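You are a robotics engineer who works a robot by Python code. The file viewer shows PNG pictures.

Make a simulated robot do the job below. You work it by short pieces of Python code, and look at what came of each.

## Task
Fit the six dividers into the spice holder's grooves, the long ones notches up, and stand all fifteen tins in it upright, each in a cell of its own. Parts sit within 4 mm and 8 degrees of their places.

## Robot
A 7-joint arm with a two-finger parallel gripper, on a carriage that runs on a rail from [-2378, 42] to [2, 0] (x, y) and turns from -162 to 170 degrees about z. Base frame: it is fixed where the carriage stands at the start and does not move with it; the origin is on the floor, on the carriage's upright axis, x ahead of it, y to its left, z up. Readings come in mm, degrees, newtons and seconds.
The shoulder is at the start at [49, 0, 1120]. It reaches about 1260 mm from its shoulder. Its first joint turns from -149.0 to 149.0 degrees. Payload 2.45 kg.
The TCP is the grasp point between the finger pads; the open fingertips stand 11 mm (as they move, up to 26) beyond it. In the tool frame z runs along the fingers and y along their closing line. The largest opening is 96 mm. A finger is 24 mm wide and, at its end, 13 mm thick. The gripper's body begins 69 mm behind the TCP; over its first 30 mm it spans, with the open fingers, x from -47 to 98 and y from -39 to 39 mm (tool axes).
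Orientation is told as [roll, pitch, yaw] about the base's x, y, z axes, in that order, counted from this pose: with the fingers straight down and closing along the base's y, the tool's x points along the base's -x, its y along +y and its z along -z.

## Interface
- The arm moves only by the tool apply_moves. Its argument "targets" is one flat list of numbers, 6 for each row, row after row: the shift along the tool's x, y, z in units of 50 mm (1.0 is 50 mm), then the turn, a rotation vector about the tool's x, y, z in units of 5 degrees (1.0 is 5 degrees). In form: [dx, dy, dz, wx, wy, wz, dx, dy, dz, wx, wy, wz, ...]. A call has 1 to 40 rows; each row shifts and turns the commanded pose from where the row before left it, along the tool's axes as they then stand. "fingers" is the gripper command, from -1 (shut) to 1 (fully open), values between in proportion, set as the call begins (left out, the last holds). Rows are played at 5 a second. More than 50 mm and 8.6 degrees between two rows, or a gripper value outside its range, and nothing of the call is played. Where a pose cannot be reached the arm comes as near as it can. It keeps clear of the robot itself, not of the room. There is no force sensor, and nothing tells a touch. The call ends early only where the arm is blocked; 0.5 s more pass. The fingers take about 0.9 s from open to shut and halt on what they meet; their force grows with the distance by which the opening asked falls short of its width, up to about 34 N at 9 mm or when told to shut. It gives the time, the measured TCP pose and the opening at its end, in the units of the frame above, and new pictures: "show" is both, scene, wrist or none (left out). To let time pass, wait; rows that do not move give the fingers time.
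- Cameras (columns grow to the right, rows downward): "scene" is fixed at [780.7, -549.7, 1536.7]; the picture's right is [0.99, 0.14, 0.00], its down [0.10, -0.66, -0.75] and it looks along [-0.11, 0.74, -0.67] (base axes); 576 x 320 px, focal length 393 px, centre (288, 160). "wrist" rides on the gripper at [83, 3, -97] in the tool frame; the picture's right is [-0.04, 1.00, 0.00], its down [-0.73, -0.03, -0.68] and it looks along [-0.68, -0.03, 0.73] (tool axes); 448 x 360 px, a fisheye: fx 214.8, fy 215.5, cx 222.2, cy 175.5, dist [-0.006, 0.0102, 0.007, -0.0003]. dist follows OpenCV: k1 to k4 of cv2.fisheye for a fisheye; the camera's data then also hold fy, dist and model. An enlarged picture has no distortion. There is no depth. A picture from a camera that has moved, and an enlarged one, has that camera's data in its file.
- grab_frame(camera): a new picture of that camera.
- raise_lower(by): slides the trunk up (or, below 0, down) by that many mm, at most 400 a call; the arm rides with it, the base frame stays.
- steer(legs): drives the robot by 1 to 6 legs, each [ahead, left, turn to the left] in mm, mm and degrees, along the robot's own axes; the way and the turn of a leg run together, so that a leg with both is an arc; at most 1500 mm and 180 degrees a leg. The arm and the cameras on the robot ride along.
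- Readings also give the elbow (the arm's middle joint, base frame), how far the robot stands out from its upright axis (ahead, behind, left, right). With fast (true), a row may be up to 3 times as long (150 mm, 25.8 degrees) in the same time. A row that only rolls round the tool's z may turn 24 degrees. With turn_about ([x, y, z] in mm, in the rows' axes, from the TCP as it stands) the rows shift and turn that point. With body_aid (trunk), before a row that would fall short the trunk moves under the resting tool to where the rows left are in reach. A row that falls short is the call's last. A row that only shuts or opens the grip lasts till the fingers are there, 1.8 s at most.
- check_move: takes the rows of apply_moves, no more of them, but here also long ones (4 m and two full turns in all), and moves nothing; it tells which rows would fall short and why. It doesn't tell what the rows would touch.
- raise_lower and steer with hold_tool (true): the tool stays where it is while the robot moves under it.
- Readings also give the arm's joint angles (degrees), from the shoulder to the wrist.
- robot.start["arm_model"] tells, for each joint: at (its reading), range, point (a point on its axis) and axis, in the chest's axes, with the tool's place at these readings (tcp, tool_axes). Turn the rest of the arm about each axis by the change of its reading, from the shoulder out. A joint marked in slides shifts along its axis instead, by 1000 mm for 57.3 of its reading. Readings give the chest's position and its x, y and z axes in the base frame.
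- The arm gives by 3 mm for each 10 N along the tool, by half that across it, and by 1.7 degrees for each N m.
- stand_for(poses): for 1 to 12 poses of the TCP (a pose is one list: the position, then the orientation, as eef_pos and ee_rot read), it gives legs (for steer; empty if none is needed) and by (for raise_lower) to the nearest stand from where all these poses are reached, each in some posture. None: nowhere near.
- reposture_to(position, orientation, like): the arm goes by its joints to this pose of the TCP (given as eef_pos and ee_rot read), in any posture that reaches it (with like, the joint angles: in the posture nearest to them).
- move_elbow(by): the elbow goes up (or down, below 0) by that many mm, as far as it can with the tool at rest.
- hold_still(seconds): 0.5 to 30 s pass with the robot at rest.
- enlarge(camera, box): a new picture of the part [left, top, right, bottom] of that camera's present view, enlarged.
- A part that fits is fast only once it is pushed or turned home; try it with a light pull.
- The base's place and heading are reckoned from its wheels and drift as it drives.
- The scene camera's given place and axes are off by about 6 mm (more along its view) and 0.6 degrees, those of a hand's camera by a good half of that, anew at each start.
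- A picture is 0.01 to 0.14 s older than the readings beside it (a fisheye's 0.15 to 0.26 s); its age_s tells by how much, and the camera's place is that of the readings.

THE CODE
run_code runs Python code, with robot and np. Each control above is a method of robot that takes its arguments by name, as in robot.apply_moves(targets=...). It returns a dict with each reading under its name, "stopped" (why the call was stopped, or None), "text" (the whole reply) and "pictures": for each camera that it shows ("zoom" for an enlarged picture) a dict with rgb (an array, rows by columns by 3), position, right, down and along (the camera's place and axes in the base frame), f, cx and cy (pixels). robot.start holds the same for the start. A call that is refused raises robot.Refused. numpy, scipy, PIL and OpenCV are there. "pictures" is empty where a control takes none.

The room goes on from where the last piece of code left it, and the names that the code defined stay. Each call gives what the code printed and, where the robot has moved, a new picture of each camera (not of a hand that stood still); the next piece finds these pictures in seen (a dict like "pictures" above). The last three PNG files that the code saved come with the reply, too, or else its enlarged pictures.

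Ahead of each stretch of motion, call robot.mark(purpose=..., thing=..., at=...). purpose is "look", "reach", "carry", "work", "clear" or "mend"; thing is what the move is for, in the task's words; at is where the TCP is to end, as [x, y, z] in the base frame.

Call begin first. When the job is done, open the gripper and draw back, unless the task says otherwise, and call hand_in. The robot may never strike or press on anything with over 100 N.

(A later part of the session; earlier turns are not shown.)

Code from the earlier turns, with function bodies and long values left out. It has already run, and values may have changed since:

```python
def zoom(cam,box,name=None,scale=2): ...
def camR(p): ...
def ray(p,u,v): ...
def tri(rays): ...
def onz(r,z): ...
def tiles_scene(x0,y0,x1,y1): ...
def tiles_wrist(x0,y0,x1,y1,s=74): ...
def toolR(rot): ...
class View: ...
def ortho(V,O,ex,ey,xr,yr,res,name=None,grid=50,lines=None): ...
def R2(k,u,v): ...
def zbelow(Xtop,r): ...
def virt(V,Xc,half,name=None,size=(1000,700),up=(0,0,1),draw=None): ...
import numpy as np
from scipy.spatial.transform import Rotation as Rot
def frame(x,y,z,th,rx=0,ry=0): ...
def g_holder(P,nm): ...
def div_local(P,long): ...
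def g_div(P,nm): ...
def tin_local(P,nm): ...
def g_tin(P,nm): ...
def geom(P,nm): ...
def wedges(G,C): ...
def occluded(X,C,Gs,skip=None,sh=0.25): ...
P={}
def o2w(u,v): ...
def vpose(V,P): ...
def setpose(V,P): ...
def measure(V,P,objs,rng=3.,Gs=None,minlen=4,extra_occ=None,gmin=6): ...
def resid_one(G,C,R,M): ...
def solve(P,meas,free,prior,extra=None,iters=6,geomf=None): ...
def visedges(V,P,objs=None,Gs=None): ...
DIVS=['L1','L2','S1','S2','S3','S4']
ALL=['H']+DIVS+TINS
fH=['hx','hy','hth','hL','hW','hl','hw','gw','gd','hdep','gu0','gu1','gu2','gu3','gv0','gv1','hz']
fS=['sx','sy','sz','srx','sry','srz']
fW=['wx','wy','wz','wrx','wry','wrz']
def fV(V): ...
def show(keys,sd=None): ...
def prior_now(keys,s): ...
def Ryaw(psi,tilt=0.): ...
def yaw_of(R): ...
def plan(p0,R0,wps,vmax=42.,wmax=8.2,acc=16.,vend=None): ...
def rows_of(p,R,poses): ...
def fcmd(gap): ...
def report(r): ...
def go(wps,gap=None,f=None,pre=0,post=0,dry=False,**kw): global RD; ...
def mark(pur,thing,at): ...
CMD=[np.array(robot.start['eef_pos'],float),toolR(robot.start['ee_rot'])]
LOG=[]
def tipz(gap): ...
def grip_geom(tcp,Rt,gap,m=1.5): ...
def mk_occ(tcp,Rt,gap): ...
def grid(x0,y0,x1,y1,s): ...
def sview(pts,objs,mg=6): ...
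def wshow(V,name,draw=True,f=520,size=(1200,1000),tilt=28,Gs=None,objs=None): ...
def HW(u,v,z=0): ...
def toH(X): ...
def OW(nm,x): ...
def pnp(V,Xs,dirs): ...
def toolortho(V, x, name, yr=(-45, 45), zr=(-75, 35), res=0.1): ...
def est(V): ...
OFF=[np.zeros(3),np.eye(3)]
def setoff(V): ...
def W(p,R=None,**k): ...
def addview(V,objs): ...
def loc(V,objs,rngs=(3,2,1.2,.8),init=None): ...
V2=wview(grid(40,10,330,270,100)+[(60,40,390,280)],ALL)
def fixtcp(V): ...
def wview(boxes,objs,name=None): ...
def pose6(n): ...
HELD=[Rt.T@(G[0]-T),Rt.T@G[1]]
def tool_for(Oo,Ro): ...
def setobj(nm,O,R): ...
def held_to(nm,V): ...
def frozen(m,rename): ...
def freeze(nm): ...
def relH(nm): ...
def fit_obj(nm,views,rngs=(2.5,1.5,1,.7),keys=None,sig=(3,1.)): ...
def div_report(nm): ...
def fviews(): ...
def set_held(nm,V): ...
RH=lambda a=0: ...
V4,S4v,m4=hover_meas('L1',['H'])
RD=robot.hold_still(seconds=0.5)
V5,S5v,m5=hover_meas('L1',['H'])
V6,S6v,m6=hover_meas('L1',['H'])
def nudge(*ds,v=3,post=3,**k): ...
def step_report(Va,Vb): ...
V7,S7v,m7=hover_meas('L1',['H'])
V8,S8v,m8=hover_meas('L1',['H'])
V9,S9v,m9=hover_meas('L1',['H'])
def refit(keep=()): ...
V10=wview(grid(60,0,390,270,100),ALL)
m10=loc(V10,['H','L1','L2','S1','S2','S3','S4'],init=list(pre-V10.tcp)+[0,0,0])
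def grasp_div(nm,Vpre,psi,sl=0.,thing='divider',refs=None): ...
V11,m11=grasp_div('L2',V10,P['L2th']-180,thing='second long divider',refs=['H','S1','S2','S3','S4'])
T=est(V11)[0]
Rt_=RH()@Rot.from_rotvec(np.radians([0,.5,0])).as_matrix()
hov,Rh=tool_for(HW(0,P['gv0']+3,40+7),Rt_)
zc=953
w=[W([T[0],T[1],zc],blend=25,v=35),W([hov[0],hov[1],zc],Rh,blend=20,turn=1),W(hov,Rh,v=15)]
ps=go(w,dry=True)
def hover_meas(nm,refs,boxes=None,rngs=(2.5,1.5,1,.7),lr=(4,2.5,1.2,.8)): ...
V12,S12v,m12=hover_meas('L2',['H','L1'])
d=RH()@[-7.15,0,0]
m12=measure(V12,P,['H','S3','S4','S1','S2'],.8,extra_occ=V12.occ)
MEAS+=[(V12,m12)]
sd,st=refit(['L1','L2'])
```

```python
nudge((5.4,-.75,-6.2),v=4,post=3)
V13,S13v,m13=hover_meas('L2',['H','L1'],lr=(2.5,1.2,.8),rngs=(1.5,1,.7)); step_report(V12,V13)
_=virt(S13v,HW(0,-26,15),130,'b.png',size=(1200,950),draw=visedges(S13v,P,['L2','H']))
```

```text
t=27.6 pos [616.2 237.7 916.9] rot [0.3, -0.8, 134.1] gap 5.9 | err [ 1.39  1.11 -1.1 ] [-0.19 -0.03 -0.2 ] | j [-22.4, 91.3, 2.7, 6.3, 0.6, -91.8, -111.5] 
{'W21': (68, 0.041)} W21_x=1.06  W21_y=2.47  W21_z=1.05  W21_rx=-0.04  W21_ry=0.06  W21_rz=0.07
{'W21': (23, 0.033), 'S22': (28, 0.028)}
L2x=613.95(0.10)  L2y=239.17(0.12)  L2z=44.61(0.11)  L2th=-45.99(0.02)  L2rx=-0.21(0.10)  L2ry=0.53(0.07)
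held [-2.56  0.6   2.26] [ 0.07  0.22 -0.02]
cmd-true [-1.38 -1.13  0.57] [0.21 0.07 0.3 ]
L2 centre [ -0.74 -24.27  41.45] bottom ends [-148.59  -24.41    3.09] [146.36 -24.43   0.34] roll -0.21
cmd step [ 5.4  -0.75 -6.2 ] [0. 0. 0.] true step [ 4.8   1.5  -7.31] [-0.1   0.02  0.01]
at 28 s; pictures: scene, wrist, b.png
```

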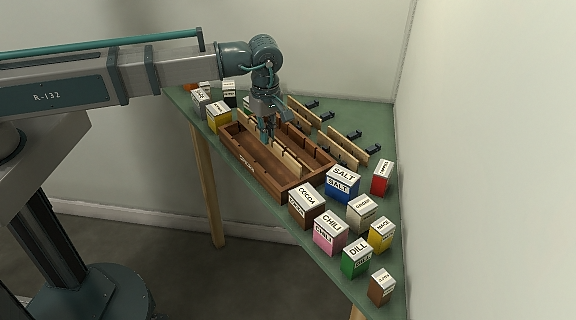

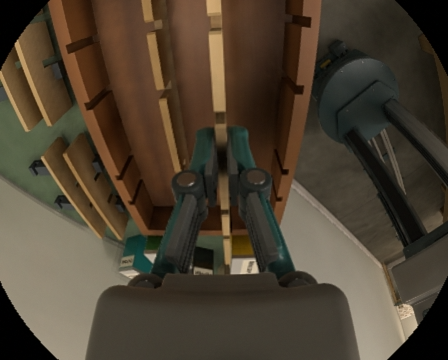

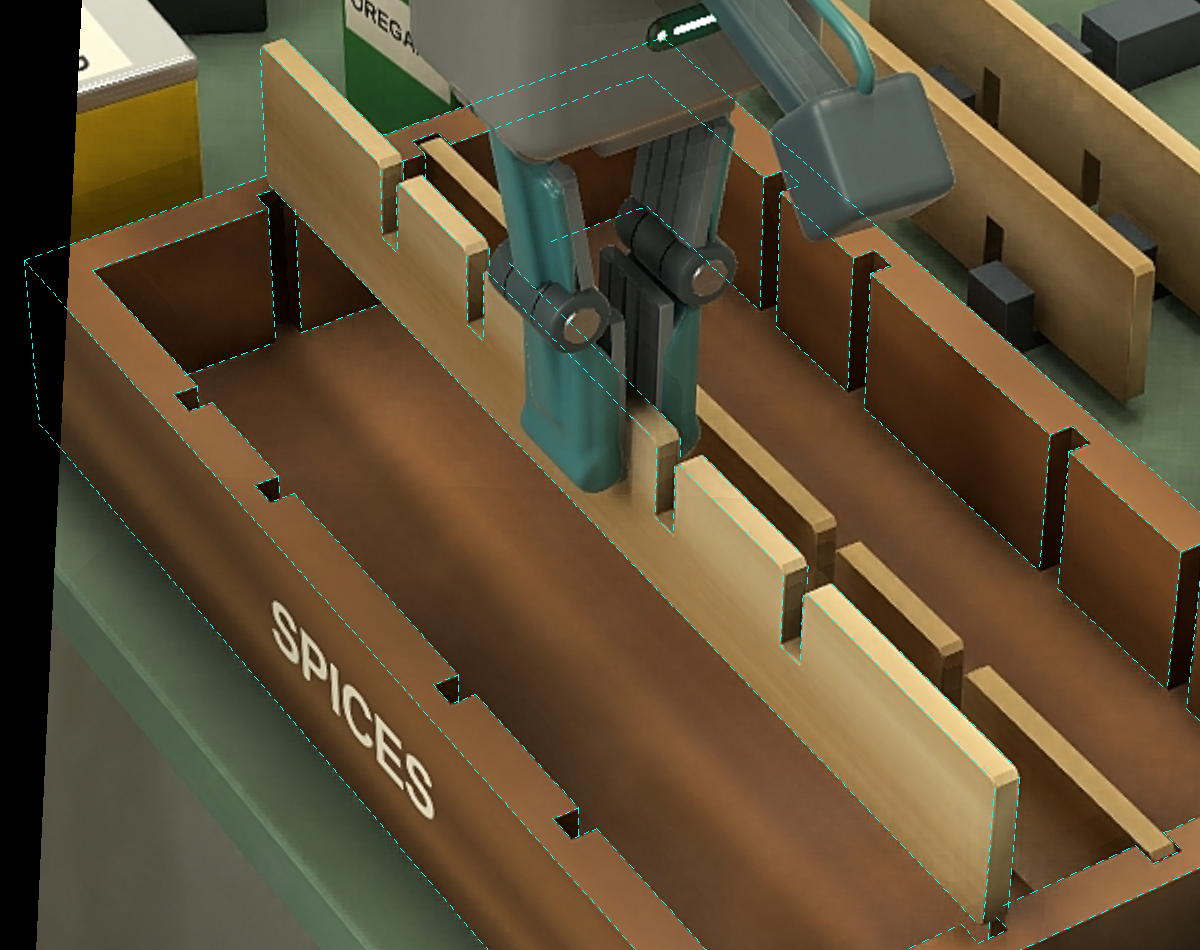

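```python
SH=np.array([49.1,1.1,1119.3])
def ik(p,R):
    w=p-R[:,2]*216.6-SH; L=np.linalg.norm(w); az=np.arctan2(w[1],w[0]); el=np.arcsin(w[2]/L)
    B=Rot.from_euler('ZY',[az,-el]).as_matrix(); M=B.T@R@np.diag([-1.,1,-1])
    a=Rot.from_matrix(M).as_euler('XYZ',degrees=True)
    return np.array([-np.degrees(az),90+np.degrees(el),L,a[0],-90-a[1],-a[2]])
import io,contextlib
def jtab(Vs):
  for V in Vs:
    c=ik(*V.cmd); t=ik(*est(V)); print(V.name,'cmd',c,'true-cmd',t-c)
for V in (V4,V5,V6,V8,V11):
    mm={'H':measure(V,P,['H'],1e-9)} if False else None
for V,m in ((V5,m5),(V6,m6),(V8,m8),(V11,m11)):
    solve(P,[(V,m)],fV(V),{k:(0,5) for k in fV(V)},iters=4)
jtab([V2,V5,V6,V7,V8,V9,V10,V11,V12,V13])
for c,R,r in LOG: print(r['clock'],ik(c,R),r['joint angles'])
```

```text
W2 cmd [-28.8   88.   834.41   0.04 -87.76  74.95] true-cmd [ 0.13  0.01  2.27 -0.25 -0.05 -0.01]
W7 cmd [-24.21  91.42 649.1   -0.4  -91.02  70.2 ] true-cmd [ 0.09  0.04 -0.14  0.3   0.04  0.19]
W9 cmd [-24.25  91.33 650.24  -0.61 -91.12  70.04] true-cmd [ 0.05  0.02 -1.04  0.05  0.12 -0.1 ]
W11 cmd [-24.32  91.14 651.41  -0.61 -90.93  70.11] true-cmd [ 0.04  0.   -0.93  0.04  0.12 -0.08]
W13 cmd [-24.29  90.7  650.34  -0.61 -90.49  70.08] true-cmd [-0.02  0.05  0.23 -0.03  0.03  0.18]
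W15 cmd [-24.25  87.62 650.67  -0.62 -87.41  70.08] true-cmd [0.03 0.06 0.01 0.26 0.02 0.04]
W17 cmd [-29.42  90.53 871.4   -0.24 -90.63  75.46] true-cmd [ 0.   -0.03  1.06  0.04  0.16 -0.11]
W18 cmd [-29.43  88.11 870.38  -0.02 -88.21  75.68] true-cmd [-0.04 -0.09  0.62 -0.21  0.22  0.22]
W19 cmd [ -22.81   92.    613.88    0.82  -92.53 -111.46] true-cmd [ 0.01  0.05 -0.48 -0.2   0.03  0.3 ]
W21 cmd [ -22.31   91.42  614.97    0.81  -91.96 -111.96] true-cmd [-0.13 -0.06  1.72 -0.22  0.05  0.42]
3.3 [-29.04  91.88 831.43  -0.   -91.88  74.79] [-29.0, 91.8, 8.2, 13.2, -0.1, -92.0, 74.8]
4.7 [-28.8   88.   834.41   0.04 -87.76  74.95] [-28.7, 88.0, 8.4, 13.2, -0.2, -87.7, 74.9]
5.4 [-28.8   88.   834.41   0.04 -87.76  74.95] [-28.7, 88.0, 8.3, 13.2, -0.3, -87.8, 74.9]
7.9 [-24.11  91.86 647.97   0.04 -91.67  70.28] [-24.1, 91.8, 3.1, 7.7, 0.0, -91.8, 70.4]
8.6 [-24.21  91.42 649.1   -0.4  -91.02  70.2 ] [-24.1, 91.4, 3.1, 7.7, -0.1, -90.9, 70.4]
10.0 [-24.25  91.33 650.24  -0.61 -91.12  70.04] [-24.2, 91.3, 3.1, 7.7, -0.6, -90.9, 69.9]
11.3 [-24.32  91.14 651.41  -0.61 -90.93  70.11] [-24.3, 91.1, 3.2, 7.8, -0.6, -90.7, 70.0]
12.6 [-24.29  90.7  650.34  -0.61 -90.49  70.08] [-24.4, 90.6, 3.2, 7.8, -0.7, -90.3, 70.3]
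14.1 [-24.25  87.62 650.67  -0.62 -87.41  70.08] [-24.2, 87.6, 3.2, 7.7, -0.4, -87.3, 70.1]
14.9 [-24.25  87.62 650.67  -0.62 -87.41  70.08] [-24.3, 87.5, 3.2, 7.8, -0.6, -87.4, 70.3]
17.6 [-29.42  90.53 871.4   -0.24 -90.63  75.46] [-29.4, 90.5, 9.7, 13.9, -0.2, -90.4, 75.3]
18.8 [-29.43  88.11 870.38  -0.02 -88.21  75.68] [-29.5, 88.0, 9.7, 13.9, -0.2, -87.9, 75.9]
19.8 [-29.43  88.11 870.38  -0.02 -88.21  75.68] [-29.5, 88.0, 9.7, 13.9, -0.2, -87.9, 75.9]
26.3 [ -22.81   92.    613.88    0.82  -92.53 -111.46] [-22.8, 92.0, 2.6, 6.2, 0.6, -92.5, -111.1]
27.6 [ -22.31   91.42  614.97    0.81  -91.96 -111.96] [-22.4, 91.3, 2.7, 6.3, 0.6, -91.8, -111.5]
at 28 s; pictures: none, as the robot has not moved
```

```python
nudge((.5,-.3,-3.0),(0,-1.7,-.8),v=1.3,post=3)
V14,S14v,m14=hover_meas('L2',['H','L1'],lr=(2.5,1.2,.8),rngs=(1.5,1,.7)); step_report(V13,V14)
mh=measure(S14v,P,['H'],.8,extra_occ=S14v.occ); print(np.percentile(mh['H'][:,6],[10,50,90]))
_=virt(S14v,HW(0,-26,15),130,'b.png',size=(1200,950))
```

```text
t=29.1 pos [614.3 234.4 914.4] rot [0.4, -1.1, 134.1] gap 5.9 | err [ 0.58 -0.44  0.2 ] [-0.04  0.25 -0.19] | j [-22.2, 91.1, 2.7, 6.2, 1.0, -91.8, -111.9] 
{'W23': (67, 0.055)} W23_x=1.30  W23_y=1.51  W23_z=0.78  W23_rx=-0.03  W23_ry=0.00  W23_rz=0.13
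{'W23': (23, 0.025), 'S24': (28, 0.033)}
L2x=613.11(0.10)  L2y=237.36(0.12)  L2z=42.06(0.11)  L2th=-45.88(0.02)  L2rx=-0.22(0.10)  L2ry=0.90(0.07)
held [-2.71  0.59  2.31] [ 0.14  0.34 -0.06]
cmd-true [-1.75 -0.96 -0.7 ] [-0.08 -0.32  0.23]
L2 centre [ -0.03 -26.13  38.91] bottom ends [-148.12  -26.55    1.48] [146.81 -26.01  -3.14] roll -0.22
cmd step [ 0.5 -2.  -3.8] [0. 0. 0.] true step [ 0.88 -1.85 -2.53] [-0.08  0.48  0.07]
[-0.1  -0.01  0.09]
at 29 s; pictures: scene, wrist, b.png
```

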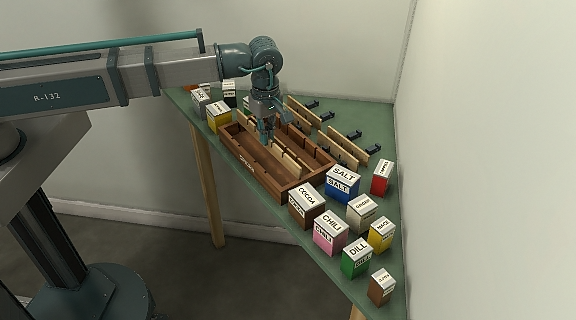

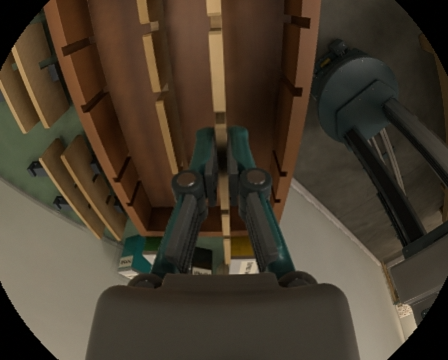

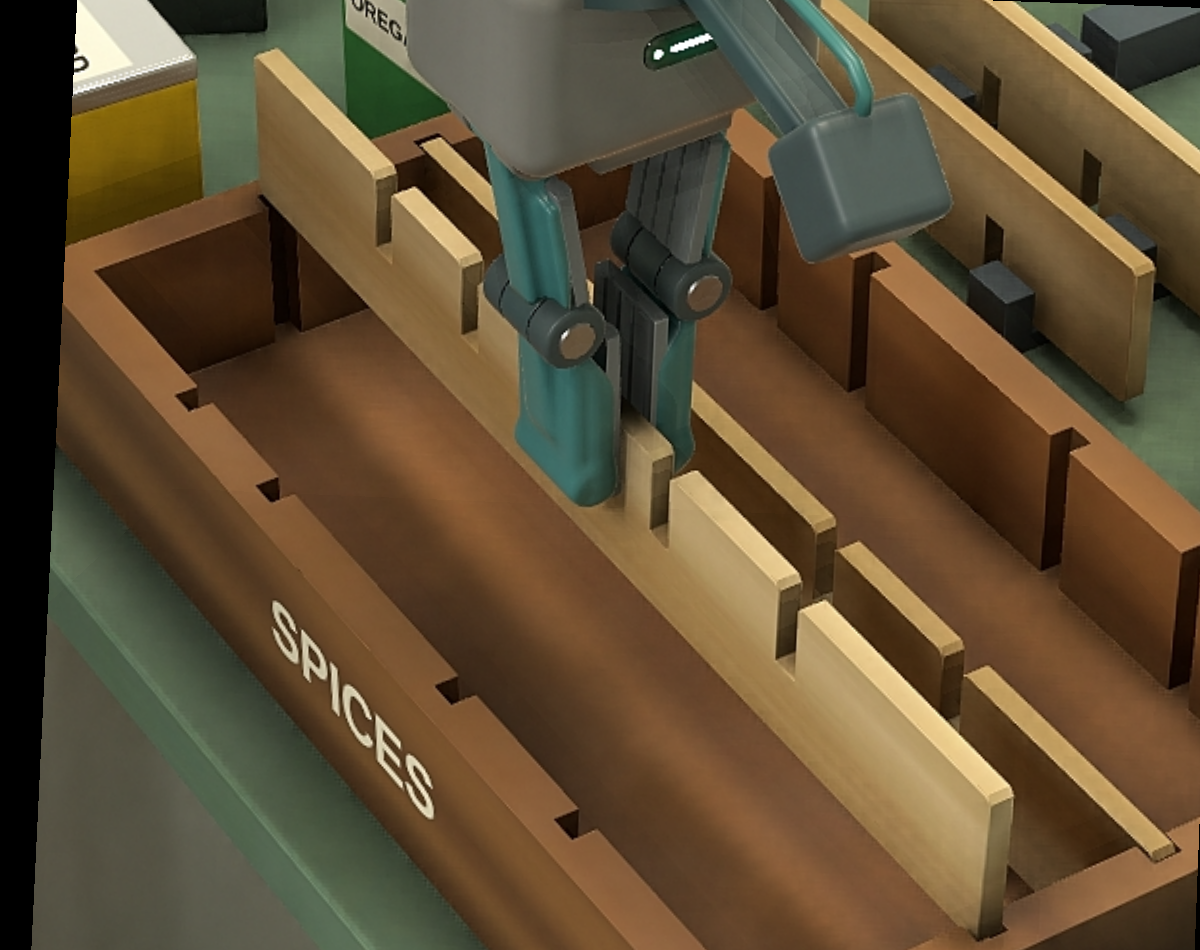

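```python
nudge((0,0,-8),v=3,post=2)
V15,S15v,m15=hover_meas('L2',['H','L1'],lr=(2.5,1.2,.8),rngs=(1.5,1,.7)); step_report(V14,V15)
_=virt(S15v,HW(0,-26,15),130,'b.png',size=(1000,850))
```

```text
t=30.2 pos [615.3 234.9 906.6] rot [0.0, -1.2, 133.9] gap 5.9 | err [1.58 0.06 0.4 ] [ 0.31  0.03 -0.4 ] | j [-22.2, 90.3, 2.6, 6.2, 1.0, -90.7, -111.8] 
{'W25': (59, 0.041)} W25_x=0.32  W25_y=1.09  W25_z=1.41  W25_rx=-0.09  W25_ry=0.07  W25_rz=0.14
{'W25': (16, 0.022), 'S26': (28, 0.043)}
L2x=612.21(0.10)  L2y=236.99(0.12)  L2z=33.15(0.12)  L2th=-45.96(0.03)  L2rx=-0.00(0.12)  L2ry=0.84(0.07)
held [-3.04  0.57  3.1 ] [ 0.13  0.35 -0.  ]
cmd-true [-1.06 -0.32 -0.58] [-0.21 -0.12  0.27]
L2 centre [ -0.39 -27.04  29.99] bottom ends [-148.44  -27.09   -7.58] [146.49 -26.99 -11.91] roll -0.0
cmd step [ 0.  0. -8.] [0. 0. 0.] true step [-0.01 -0.94 -8.12] [ 0.23 -0.04 -0.04]
at 30 s; pictures: scene, wrist, b.png
```

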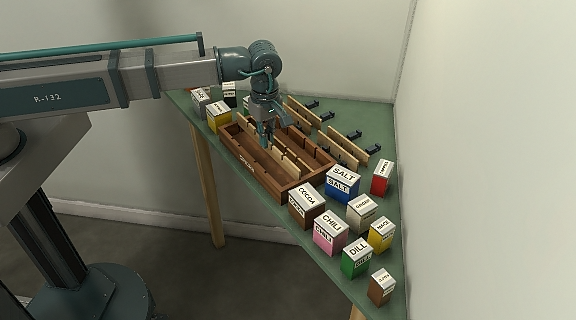

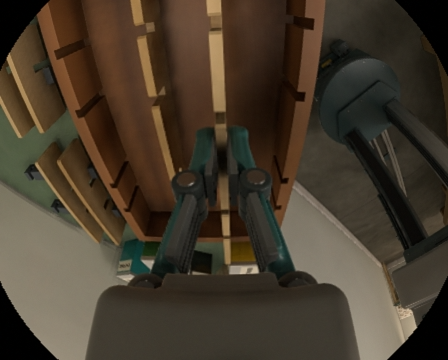

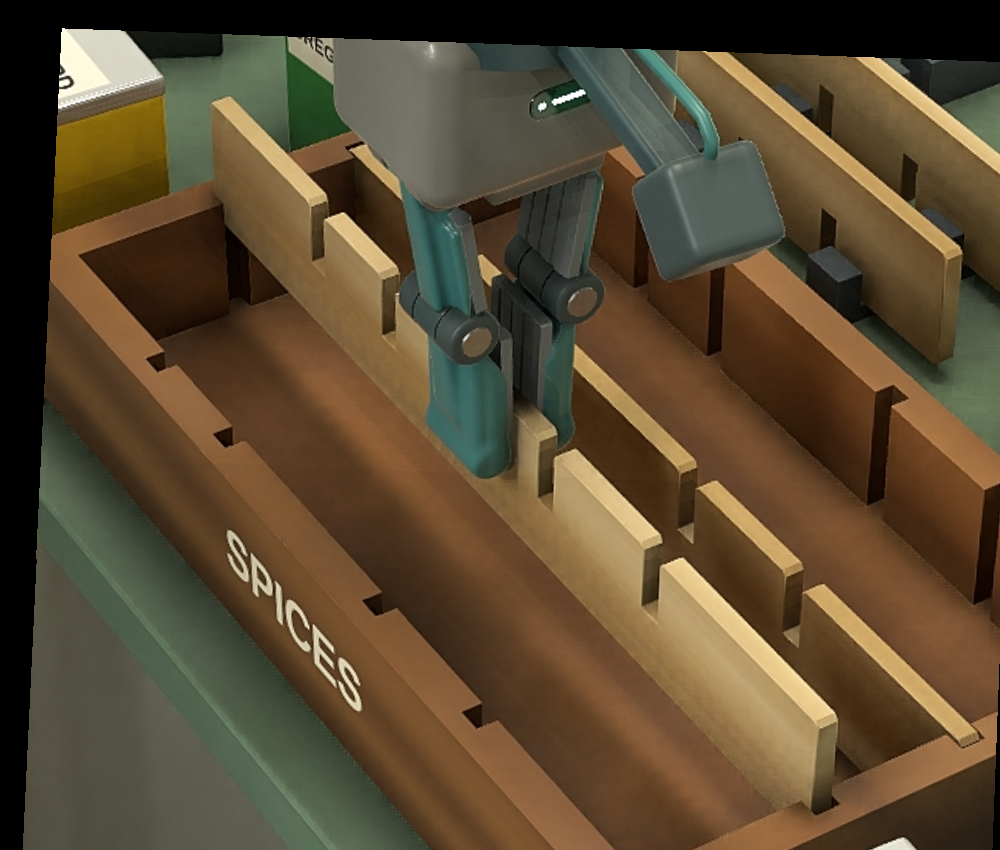

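```python
HELD[0][2]=2.3
p2,R2_=tool_for(HW(0,P['gv0'],-.8),RH())
mark('work','second long divider',p2)
R2c=Rot.from_rotvec(RH()@np.radians([0,-.75,0])).as_matrix()@CMD[1]
go([dict(p=p2+OFF[0]+[0,0,6],R=R2c,v=12),dict(p=p2+OFF[0],v=6)],post=3)
V16,S16v,m16=hover_meas('L2',['H','L1'],lr=(2.5,1.2,.8),rngs=(1.5,1,.7)); step_report(V15,V16)
mh=measure(S16v,P,['H'],.8,extra_occ=S16v.occ); print(np.percentile(mh['H'][:,6],[10,50,90]))
_=virt(S16v,HW(0,-26,0),130,'b.png',size=(1000,850))
```

```text
t=31.7 pos [615.6 231.8 876.8] rot [0.3, -0.3, 134.0] gap 5.9 | err [ 1.31 -3.12  2.15] [-0.    0.14 -0.3 ] | j [-22.3, 87.4, 2.7, 6.2, 0.2, -87.8, -111.7] 
{'W27': (49, 0.044)} W27_x=1.03  W27_y=1.32  W27_z=0.70  W27_rx=-0.04  W27_ry=0.14  W27_rz=0.09
{'W27': (23, 0.015), 'S28': (24, 0.067)}
L2x=613.41(0.13)  L2y=235.80(0.14)  L2z=2.83(0.12)  L2th=-45.95(0.03)  L2rx=-0.24(0.10)  L2ry=0.07(0.08)
held [-2.5   0.58  2.36] [ 0.15  0.32 -0.03]
cmd-true [-1.3   0.51 -1.11] [ 0.   -0.27  0.28]
L2 centre [  1.3  -27.    -0.33] bottom ends [-146.23  -27.25  -39.88] [148.73 -27.08 -40.26] roll -0.24
cmd step [  0.34   0.46 -31.55] [ 0.   -0.75  0.  ] true step [  1.1    0.06 -31.02] [-0.26 -0.8  -0.01]
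[-0.08 -0.    0.09]
at 32 s; pictures: scene, wrist, b.png
```

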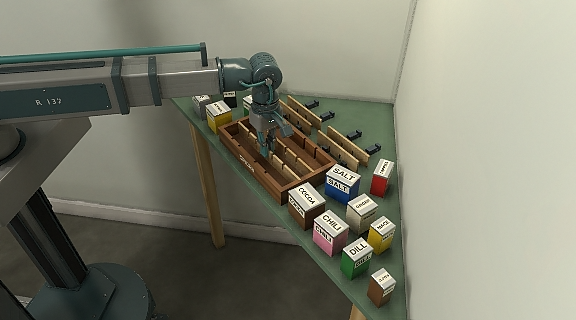

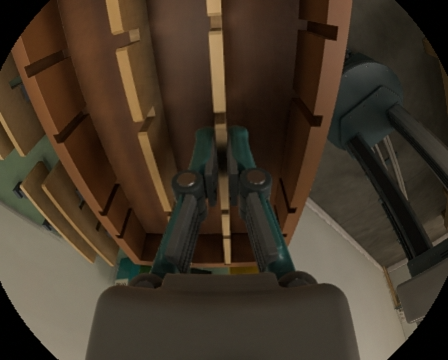

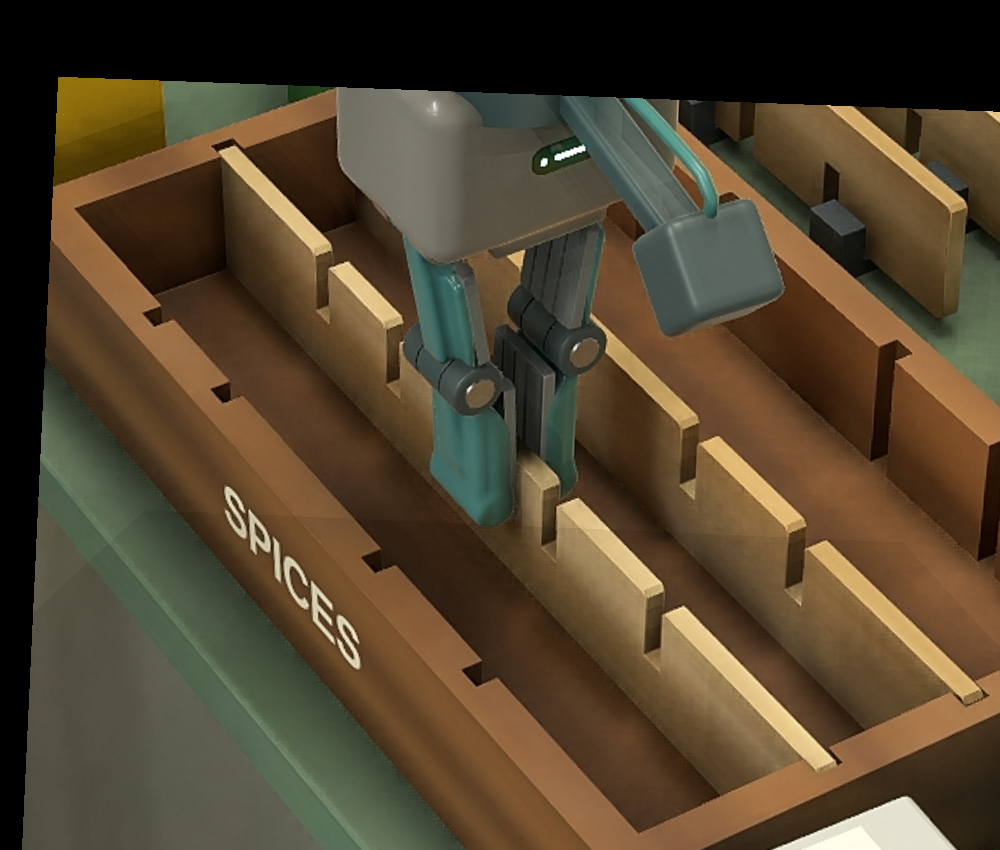

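```python
nudge((-1.2,0.2,.5),v=2,post=3)
V17,S17v,m17=hover_meas('L2',['H','L1'],lr=(2.5,1.2,.8),rngs=(1.5,1,.7)); step_report(V16,V17)
fit_obj('L1',[V17,S17v],rngs=(1,.7),sig=(.5,.2)); div_report('L1')
_=virt(S17v,HW(0,-26,0),130,'b.png',size=(800,650))
```

```text
t=32.6 pos [615.6 231.9 876.9] rot [0.5, -0.4, 133.9] gap 5.9 | err [ 2.   -4.02  1.75] [-0.07  0.35 -0.4 ] | j [-22.4, 87.4, 2.7, 6.2, 0.2, -88.0, -111.6] 
{'W29': (50, 0.041)} W29_x=0.98  W29_y=1.36  W29_z=0.74  W29_rx=-0.04  W29_ry=0.14  W29_rz=0.09
{'W29': (23, 0.015), 'S30': (24, 0.053)}
L2x=613.41(0.13)  L2y=235.98(0.14)  L2z=2.85(0.12)  L2th=-45.95(0.03)  L2rx=-0.41(0.10)  L2ry=0.06(0.08)
held [-2.56  0.58  2.37] [ 0.16  0.33 -0.04]
cmd-true [-2.04  1.38 -0.64] [ 0.12 -0.39  0.29]
L2 centre [  1.17 -26.88  -0.3 ] bottom ends [-146.35  -27.24  -39.88] [148.61 -27.08 -40.2 ] roll -0.41
cmd step [-1.2  0.2  0.5] [0. 0. 0.] true step [-0.06  0.13  0.03] [-0.17 -0.   -0.01]
{'W29': (15, 0.04), 'S30': (16, 0.04)}
L1x=643.95(0.07)  L1y=267.74(0.12)  L1z=2.70(0.22)  L1th=-45.97(0.09)  L1rx=0.10(0.14)  L1ry=0.04(0.15)
L1 centre [-0.45 17.16 -0.46] bottom ends [-147.96   17.2   -40.11] [147.01  17.26 -40.29] roll 0.1
at 33 s; pictures: scene, wrist, b.png
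```

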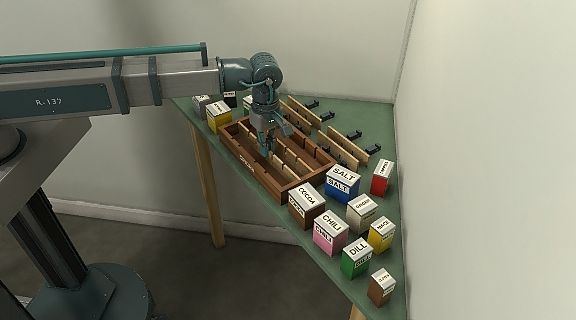

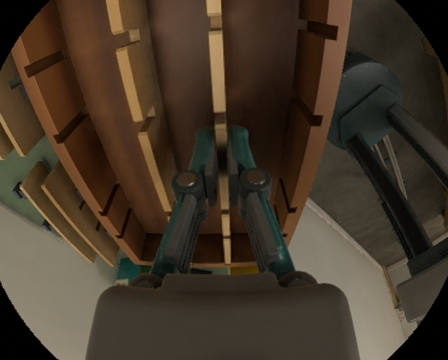

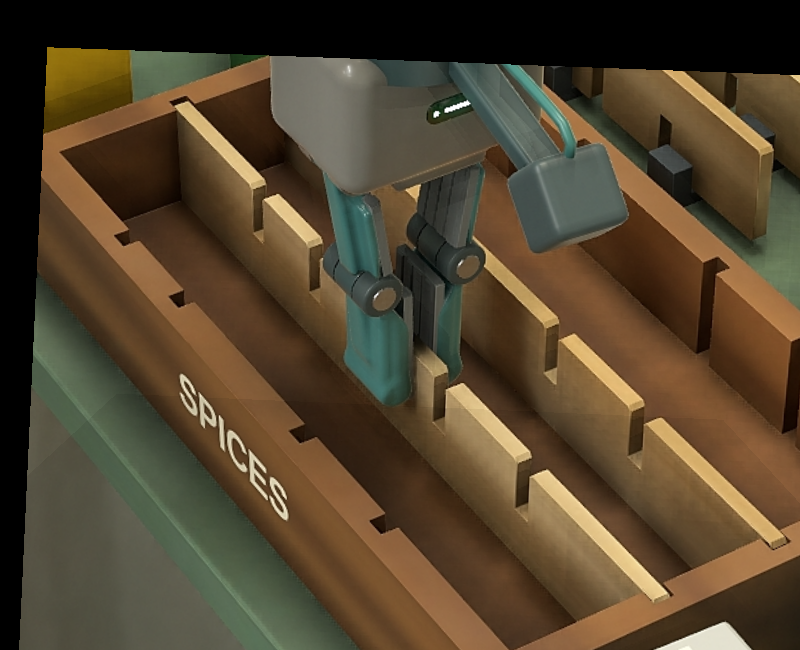

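```python
PLACED=['L1','L2']
MEAS.append((V16,{'H':m16['H']})); sd,st=refit(PLACED); show(fW+['hx','hy','hz','hth'],sd)
solve(P,[(V17,{'H':m17['H']})],fV(V17),{k:(0,5) for k in fV(V17)},iters=4)
OFF[0]=np.array([-1.,0,-.3]); OFF[1]=Rot.from_rotvec(np.radians([0,0,.2])).as_matrix()
SL=(P['gv0']+P['gv1'])/2
def release_and_pre_div(Vlast,nm,psi,thing_old,thing):
    T=CMD[0].copy()
    mark('clear',thing_old,T+[0,0,45])
    go([],gap=24,post=1)
    pre=OW(nm,[SL,0,3+38]); Rg=Ryaw(psi)
    mark('reach',thing,pre)
    go([dict(p=[T[0],T[1],pre[2]+10],blend=16,v=30),W(pre+[0,0,10],Rg,blend=16),W(pre,Rg,v=15)],post=3)
    V=wview(grid(60,0,390,270,100),ALL)
    m=loc(V,['H']+DIVS,init=list((pre-V.tcp)*.5)+[0,0,0]); setoff(V)
    fit_obj(nm,[V],keys=[nm+'x',nm+'y',nm+'th'],rngs=(1.5,.8),sig=(.5,.2))
    _=wshow(V,'a.png',size=(1000,850),f=430)
    return V,m
V18,m18=release_and_pre_div(V17,'S3',P['S3th'],'second long divider','first short divider')
```

```text
wx=-4.20(0.48)  wy=1.31(0.10)  wz=0.37(1.78)  wrx=-0.09(0.05)  wry=-0.16(0.08)  wrz=0.15(0.09)  hx=631.79(0.44)  hy=255.33(0.43)  hz=873.64(1.79)  hth=-46.00(0.11)
t=33.5 pos [614.7 234.2 873.4] rot [0.1, 0.0, 134.0] gap 23.9 | err [ 1.1  -1.72 -1.75] [-0.08 -0.21 -0.3 ] | j [-22.5, 87.3, 2.6, 6.1, 0.0, -87.4, -111.5] 
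t=35.9 pos [664.4 415.  910.2] rot [0.1, 0.0, 134.0] gap 23.9 | err [ 0.88 -1.77 -0.98] [-0.07  0.07 -0.21] | j [-34.0, 90.5, 6.4, 9.7, 0.1, -90.6, -100.0] 
{'W31': (91, 0.079)} W31_x=0.48  W31_y=3.63  W31_z=-0.21  W31_rx=0.14  W31_ry=0.12  W31_rz=0.01
cmd-true [-0.92 -0.33  1.35] [-0.14 -0.17  0.26]
{'W31': (24, 0.053)}
S3x=661.05(0.35)  S3y=420.37(0.36)  S3th=133.99(0.04)
at 36 s; pictures: scene, wrist, a.png
```

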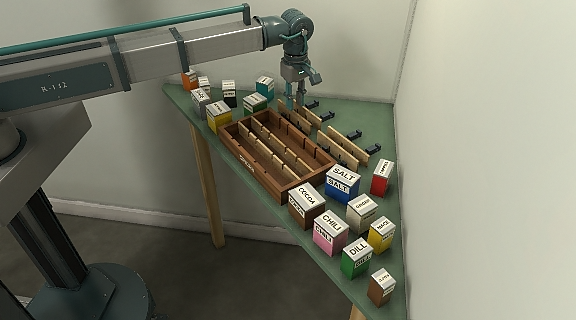

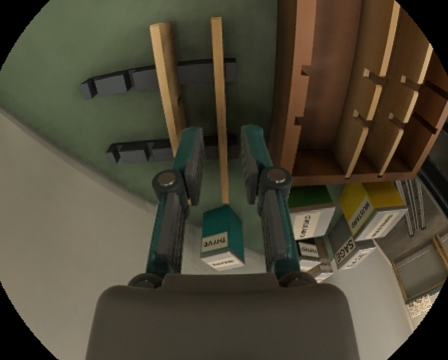

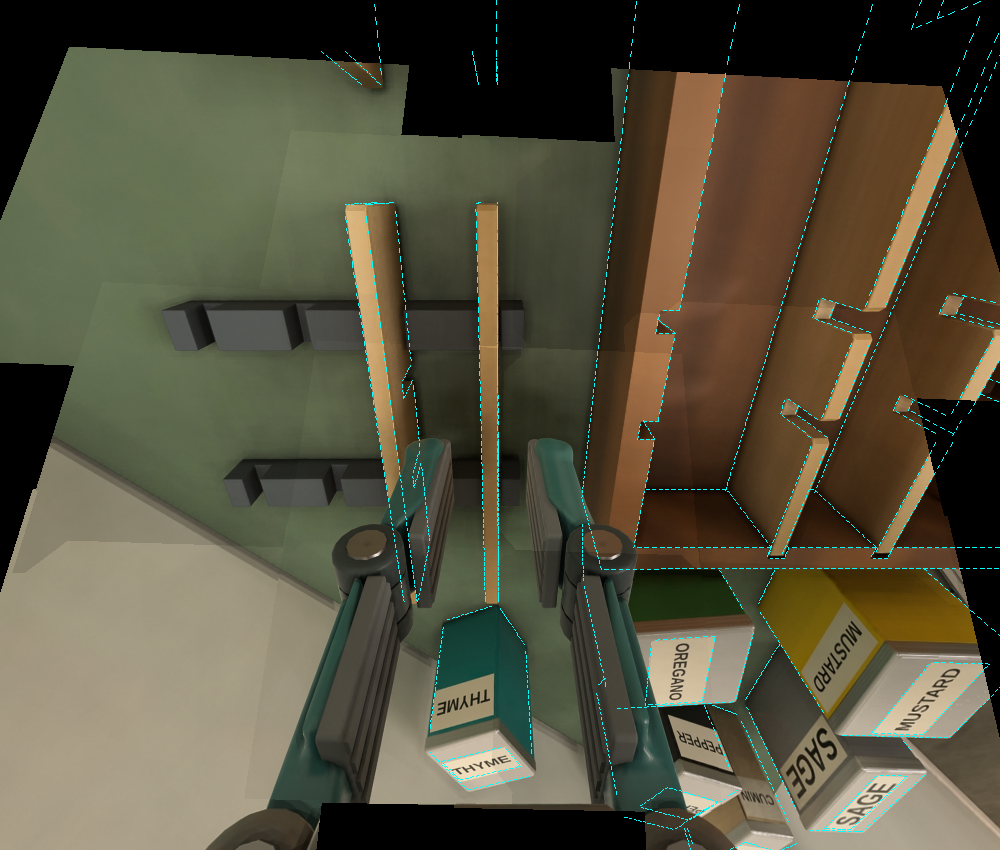

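```python
def carry_short(nm,gi,thing):
    assert 4<RD['finger_gap']<8
    freeze(nm)
    T=CMD[0].copy()
    OFF[0]=np.array([-.7,0,0]); OFF[1]=Rot.from_rotvec(np.radians([0,0,.15])).as_matrix()
    hov,Rh=tool_for(HW(P['gu%d'%gi],0,40+6),RH(90)); print(hov,yaw_of(Rh))
    zc=953
    w=[dict(p=[T[0],T[1],zc],blend=25,v=35),W([hov[0],hov[1],zc],Rh,blend=20),W(hov,Rh,v=15)]
    mark('carry',thing,hov)
    go(w,post=3)
    V,Sv,m=hover_meas(nm,['H']+PLACED,lr=(3,2,1.2,.8))
    _=wshow(V,'a.png',size=(1000,850),f=430); _=virt(Sv,HW(P['gu%d'%gi],0,15),90,'b.png',size=(1000,850),draw=visedges(Sv,P,[nm,'H']))
    return V,Sv,m
V19,m19=grasp_div('S3',V18,P['S3th'],sl=SL,thing='first short divider',refs=['H','S4','L1','L2'])
V20,S20v,m20=carry_short('S3',0,'first short divider'); print(P['gu0'])
```

```text
t=37.2 pos [664.5 415.4 874.1] rot [0.1, 0.0, 134.0] gap 23.9 | err [ 0.88 -1.03 -0.74] [ 0.07  0.24 -0.24] | j [-34.0, 87.8, 6.5, 9.8, 0.1, -87.9, -100.0] 
t=38.0 pos [664.5 415.4 873.8] rot [0.1, 0.0, 134.0] gap 5.9 | err [ 0.88 -1.03 -1.04] [ 0.07  0.24 -0.24] | j [-34.0, 87.8, 6.5, 9.8, 0.1, -87.9, -100.0] 
{'W32': (35, 0.079)} W32_x=0.82  W32_y=2.18  W32_z=-0.30  W32_rx=0.36  W32_ry=-0.13  W32_rz=-0.18
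cmd-true [-1.77 -0.58  0.16] [-0.57 -0.14  0.39]
before closing [-5.41  0.82  4.22] [-0.32  0.29 -0.14]
[567.25 314.32 923.83] 44.205391960461604
t=42.1 pos [567.2 314.8 922. ] rot [0.3, -0.1, 44.4] gap 5.9 | err [ 0.65  0.48 -1.83] [-0.04  0.23  0.05] | j [-31.2, 91.9, 2.7, 5.7, 0.3, -91.8, -13.2] 
{'W33': (86, 0.064)} W33_x=-0.01  W33_y=0.45  W33_z=0.68  W33_rx=-0.17  W33_ry=0.26  W33_rz=0.07
{'W33': (15, 0.067), 'S34': (21, 0.029)}
S3x=570.58(0.09)  S3y=319.86(0.09)  S3z=48.53(0.09)  S3th=44.35(0.04)  S3rx=0.78(0.13)  S3ry=-0.11(0.10)
held [-5.2   0.43  4.69] [-0.43 -0.18  0.  ]
cmd-true [-0.63 -1.58  0.12] [ 0.12 -0.38  0.  ]
S3 centre [-88.94   0.81  45.37] bottom ends [-88.99 -80.8    5.47] [-89.97  82.57   5.78] roll 0.78
-87.47950604107372
at 42 s; pictures: scene, wrist, a.png, b.png
```

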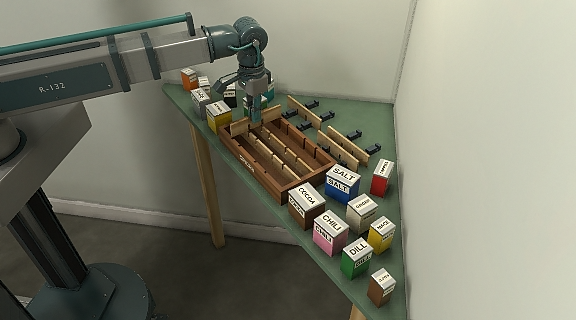

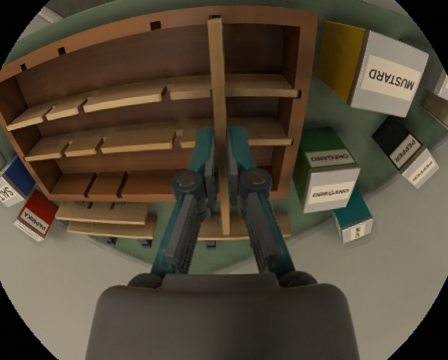

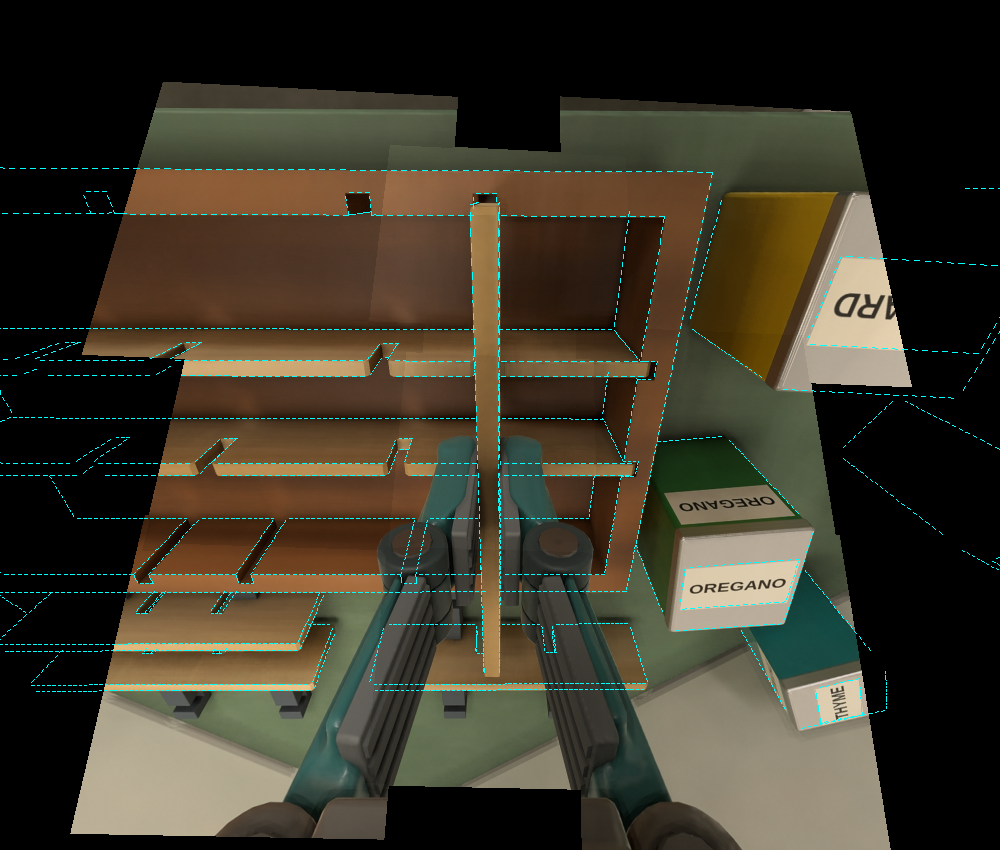

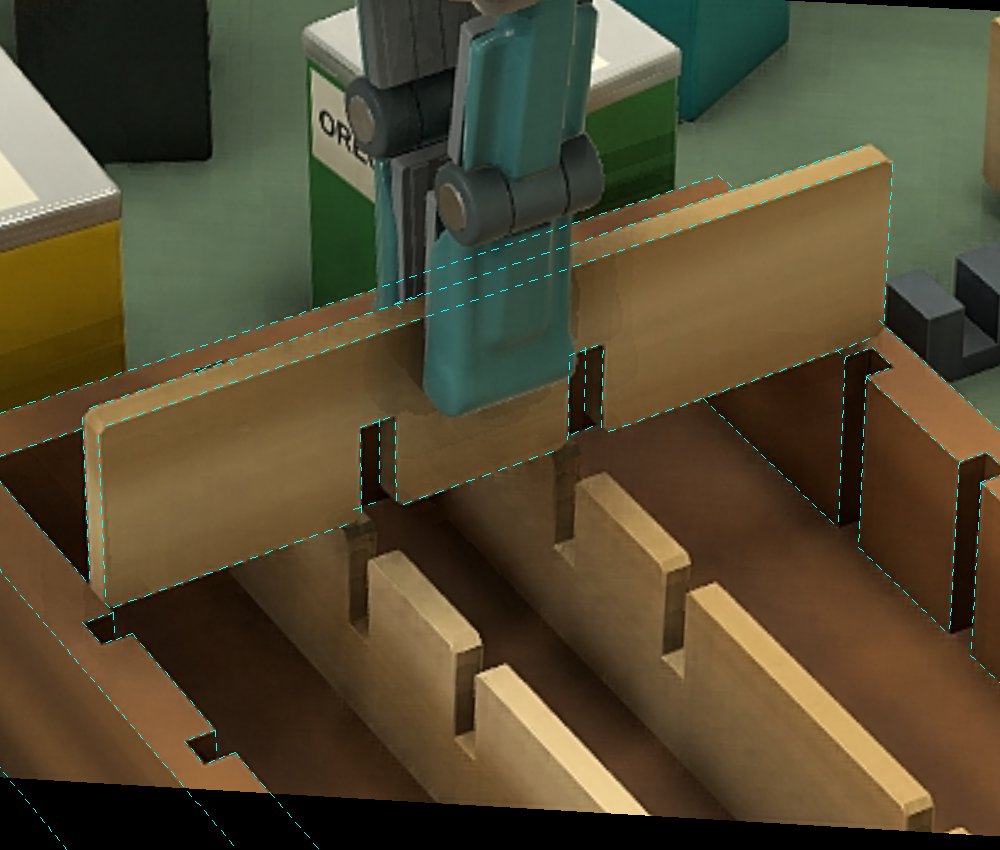

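```python
def div_cmd(gi,du,z,dv=0.):
    # pose that puts the held short divider's bottom at height z over the rim, du beside its groove
    p,R=tool_for(HW(P['gu%d'%gi]+du,dv,P['dh']+z),RH(90)); return p,R
a=div_cmd(0,-1.7,-1.8); b=div_cmd(0,.6,-2.8)
go([W(*a,v=3),W(*b,v=1.3)],post=3)
V21,S21v,m21=hover_meas('S3',['H']+PLACED,lr=(2.5,1.2,.8),rngs=(1.5,1,.7)); step_report(V20,V21)
_=virt(S21v,HW(P['gu0'],0,15),90,'b.png',size=(1000,850))
```

```text
t=43.8 pos [567.2 312.  915.4] rot [-0.4, -0.3, 44.0] gap 5.9 | err [-0.14 -0.36 -0.02] [ 0.23  0.06 -0.01] | j [-31.2, 91.2, 2.7, 5.6, -0.3, -90.9, -12.8] 
{'W35': (83, 0.063)} W35_x=0.99  W35_y=-0.62  W35_z=-0.16  W35_rx=-0.17  W35_ry=0.20  W35_rz=-0.01
{'W35': (14, 0.062), 'S36': (21, 0.068)}
S3x=570.61(0.09)  S3y=317.19(0.09)  S3z=40.94(0.09)  S3th=43.91(0.04)  S3rx=-0.07(0.13)  S3ry=-0.22(0.10)
held [-5.45  0.47  4.15] [-0.31 -0.2   0.02]
cmd-true [ 0.35 -0.74 -0.15] [-0.05 -0.27  0.08]
S3 centre [-87.    -1.02  37.79] bottom ends [-87.08 -82.55  -2.29] [-86.82  80.82  -1.64] roll -0.07
cmd step [ 1.96 -0.8  -8.41] [-0.11 -0.78 -0.35] true step [ 1.89 -2.09 -8.14] [ 0.09 -0.73 -0.42]
at 44 s; pictures: scene, wrist, b.png
```

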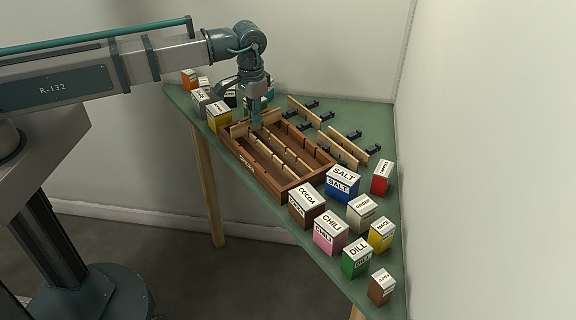

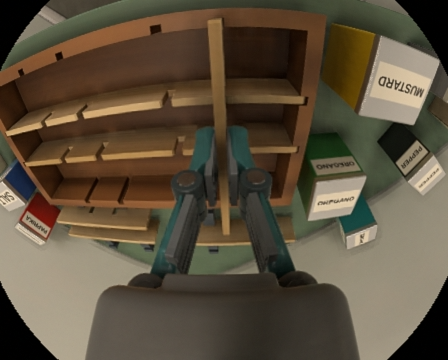

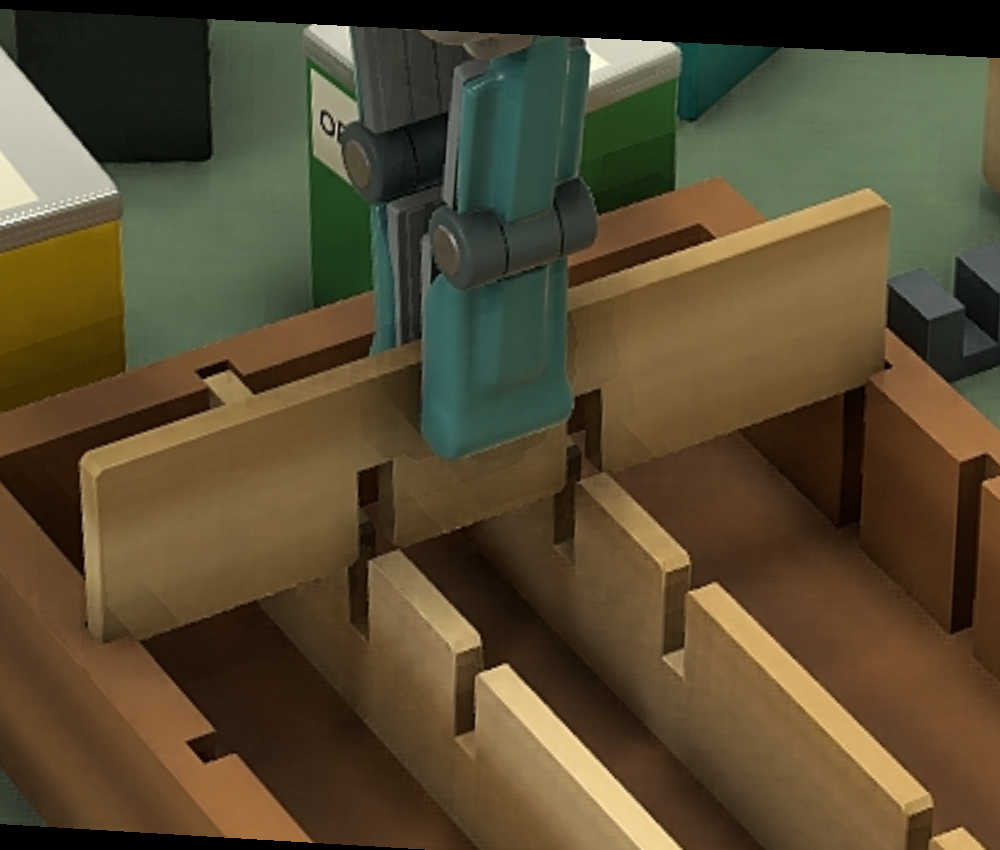

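```python
def seat_short(nm,gi,thing,du=0.):
    a=div_cmd(gi,du,-15); b=div_cmd(gi,du,-25); c=div_cmd(gi,du,-40.9)
    mark('work',thing,c[0])
    # keep the present turn of the hand
    sh=lambda x: dict(p=x[0]+OFF[0])
    go([dict(sh(a),v=8),dict(sh(b),v=4),dict(sh(c),v=8)],post=3)
    V,Sv,m=hover_meas(nm,['H'],lr=(2.5,1.2,.8),rngs=(2,1,.7))
    mh=measure(Sv,P,['H'],.8,extra_occ=Sv.occ); print('holder',np.percentile(mh['H'][:,6],[10,50,90]))
    for n in PLACED:
        fit_obj(n,[V,Sv],rngs=(1.5,.8),sig=(.7,.15)); div_report(n)
    _=virt(Sv,HW(P['gu%d'%gi],0,0),90,'b.png',size=(1000,850))
    return V,Sv,m
V22,S22v,m22=seat_short('S3',0,'first short divider',du=.2)
```

```text
t=45.9 pos [567.1 314.4 877.5] rot [-0.3, -0.1, 43.9] gap 5.9 | err [-0.8   1.13  0.99] [ 0.17  0.27 -0.11] | j [-31.3, 87.6, 2.7, 5.7, -0.3, -87.4, -12.6] 
{'W37': (43, 0.065)} W37_x=0.80  W37_y=-0.08  W37_z=-0.35  W37_rx=-0.01  W37_ry=0.06  W37_rz=-0.07
{'W37': (11, 0.027), 'S38': (9, 0.032)}
S3x=570.92(2.15)  S3y=318.66(2.08)  S3z=3.04(0.12)  S3th=43.96(0.04)  S3rx=-0.22(0.17)  S3ry=-0.06(0.12)
held [-5.33  0.39  3.97] [-0.11  0.04 -0.12]
cmd-true [ 0.58 -1.42 -0.98] [-0.15 -0.25  0.16]
S3 centre [-87.84   0.22  -0.12] bottom ends [-87.75 -81.42 -39.96] [-87.62  81.95 -39.78] roll -0.22
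holder [-0.14 -0.01  0.11]
{'W37': (8, 0.034), 'S38': (17, 0.047)}
L1x=643.96(0.16)  L1y=267.23(0.41)  L1z=2.77(0.26)  L1th=-45.99(0.10)  L1rx=0.12(0.13)  L1ry=0.02(0.12)
L1 centre [-0.1  17.03 -0.38] bottom ends [-147.65   17.09  -40.07] [147.42  17.14 -40.2 ] roll 0.12
{'W37': (20, 0.077), 'S38': (21, 0.056)}
L2x=612.82(0.10)  L2y=236.82(0.08)  L2z=2.54(0.19)  L2th=-46.12(0.07)  L2rx=-0.12(0.10)  L2ry=0.03(0.12)
L2 centre [  0.14 -26.5   -0.61] bottom ends [-147.42  -26.25  -40.28] [147.65 -26.91 -40.45] roll -0.12
at 46 s; pictures: scene, wrist, b.png
```

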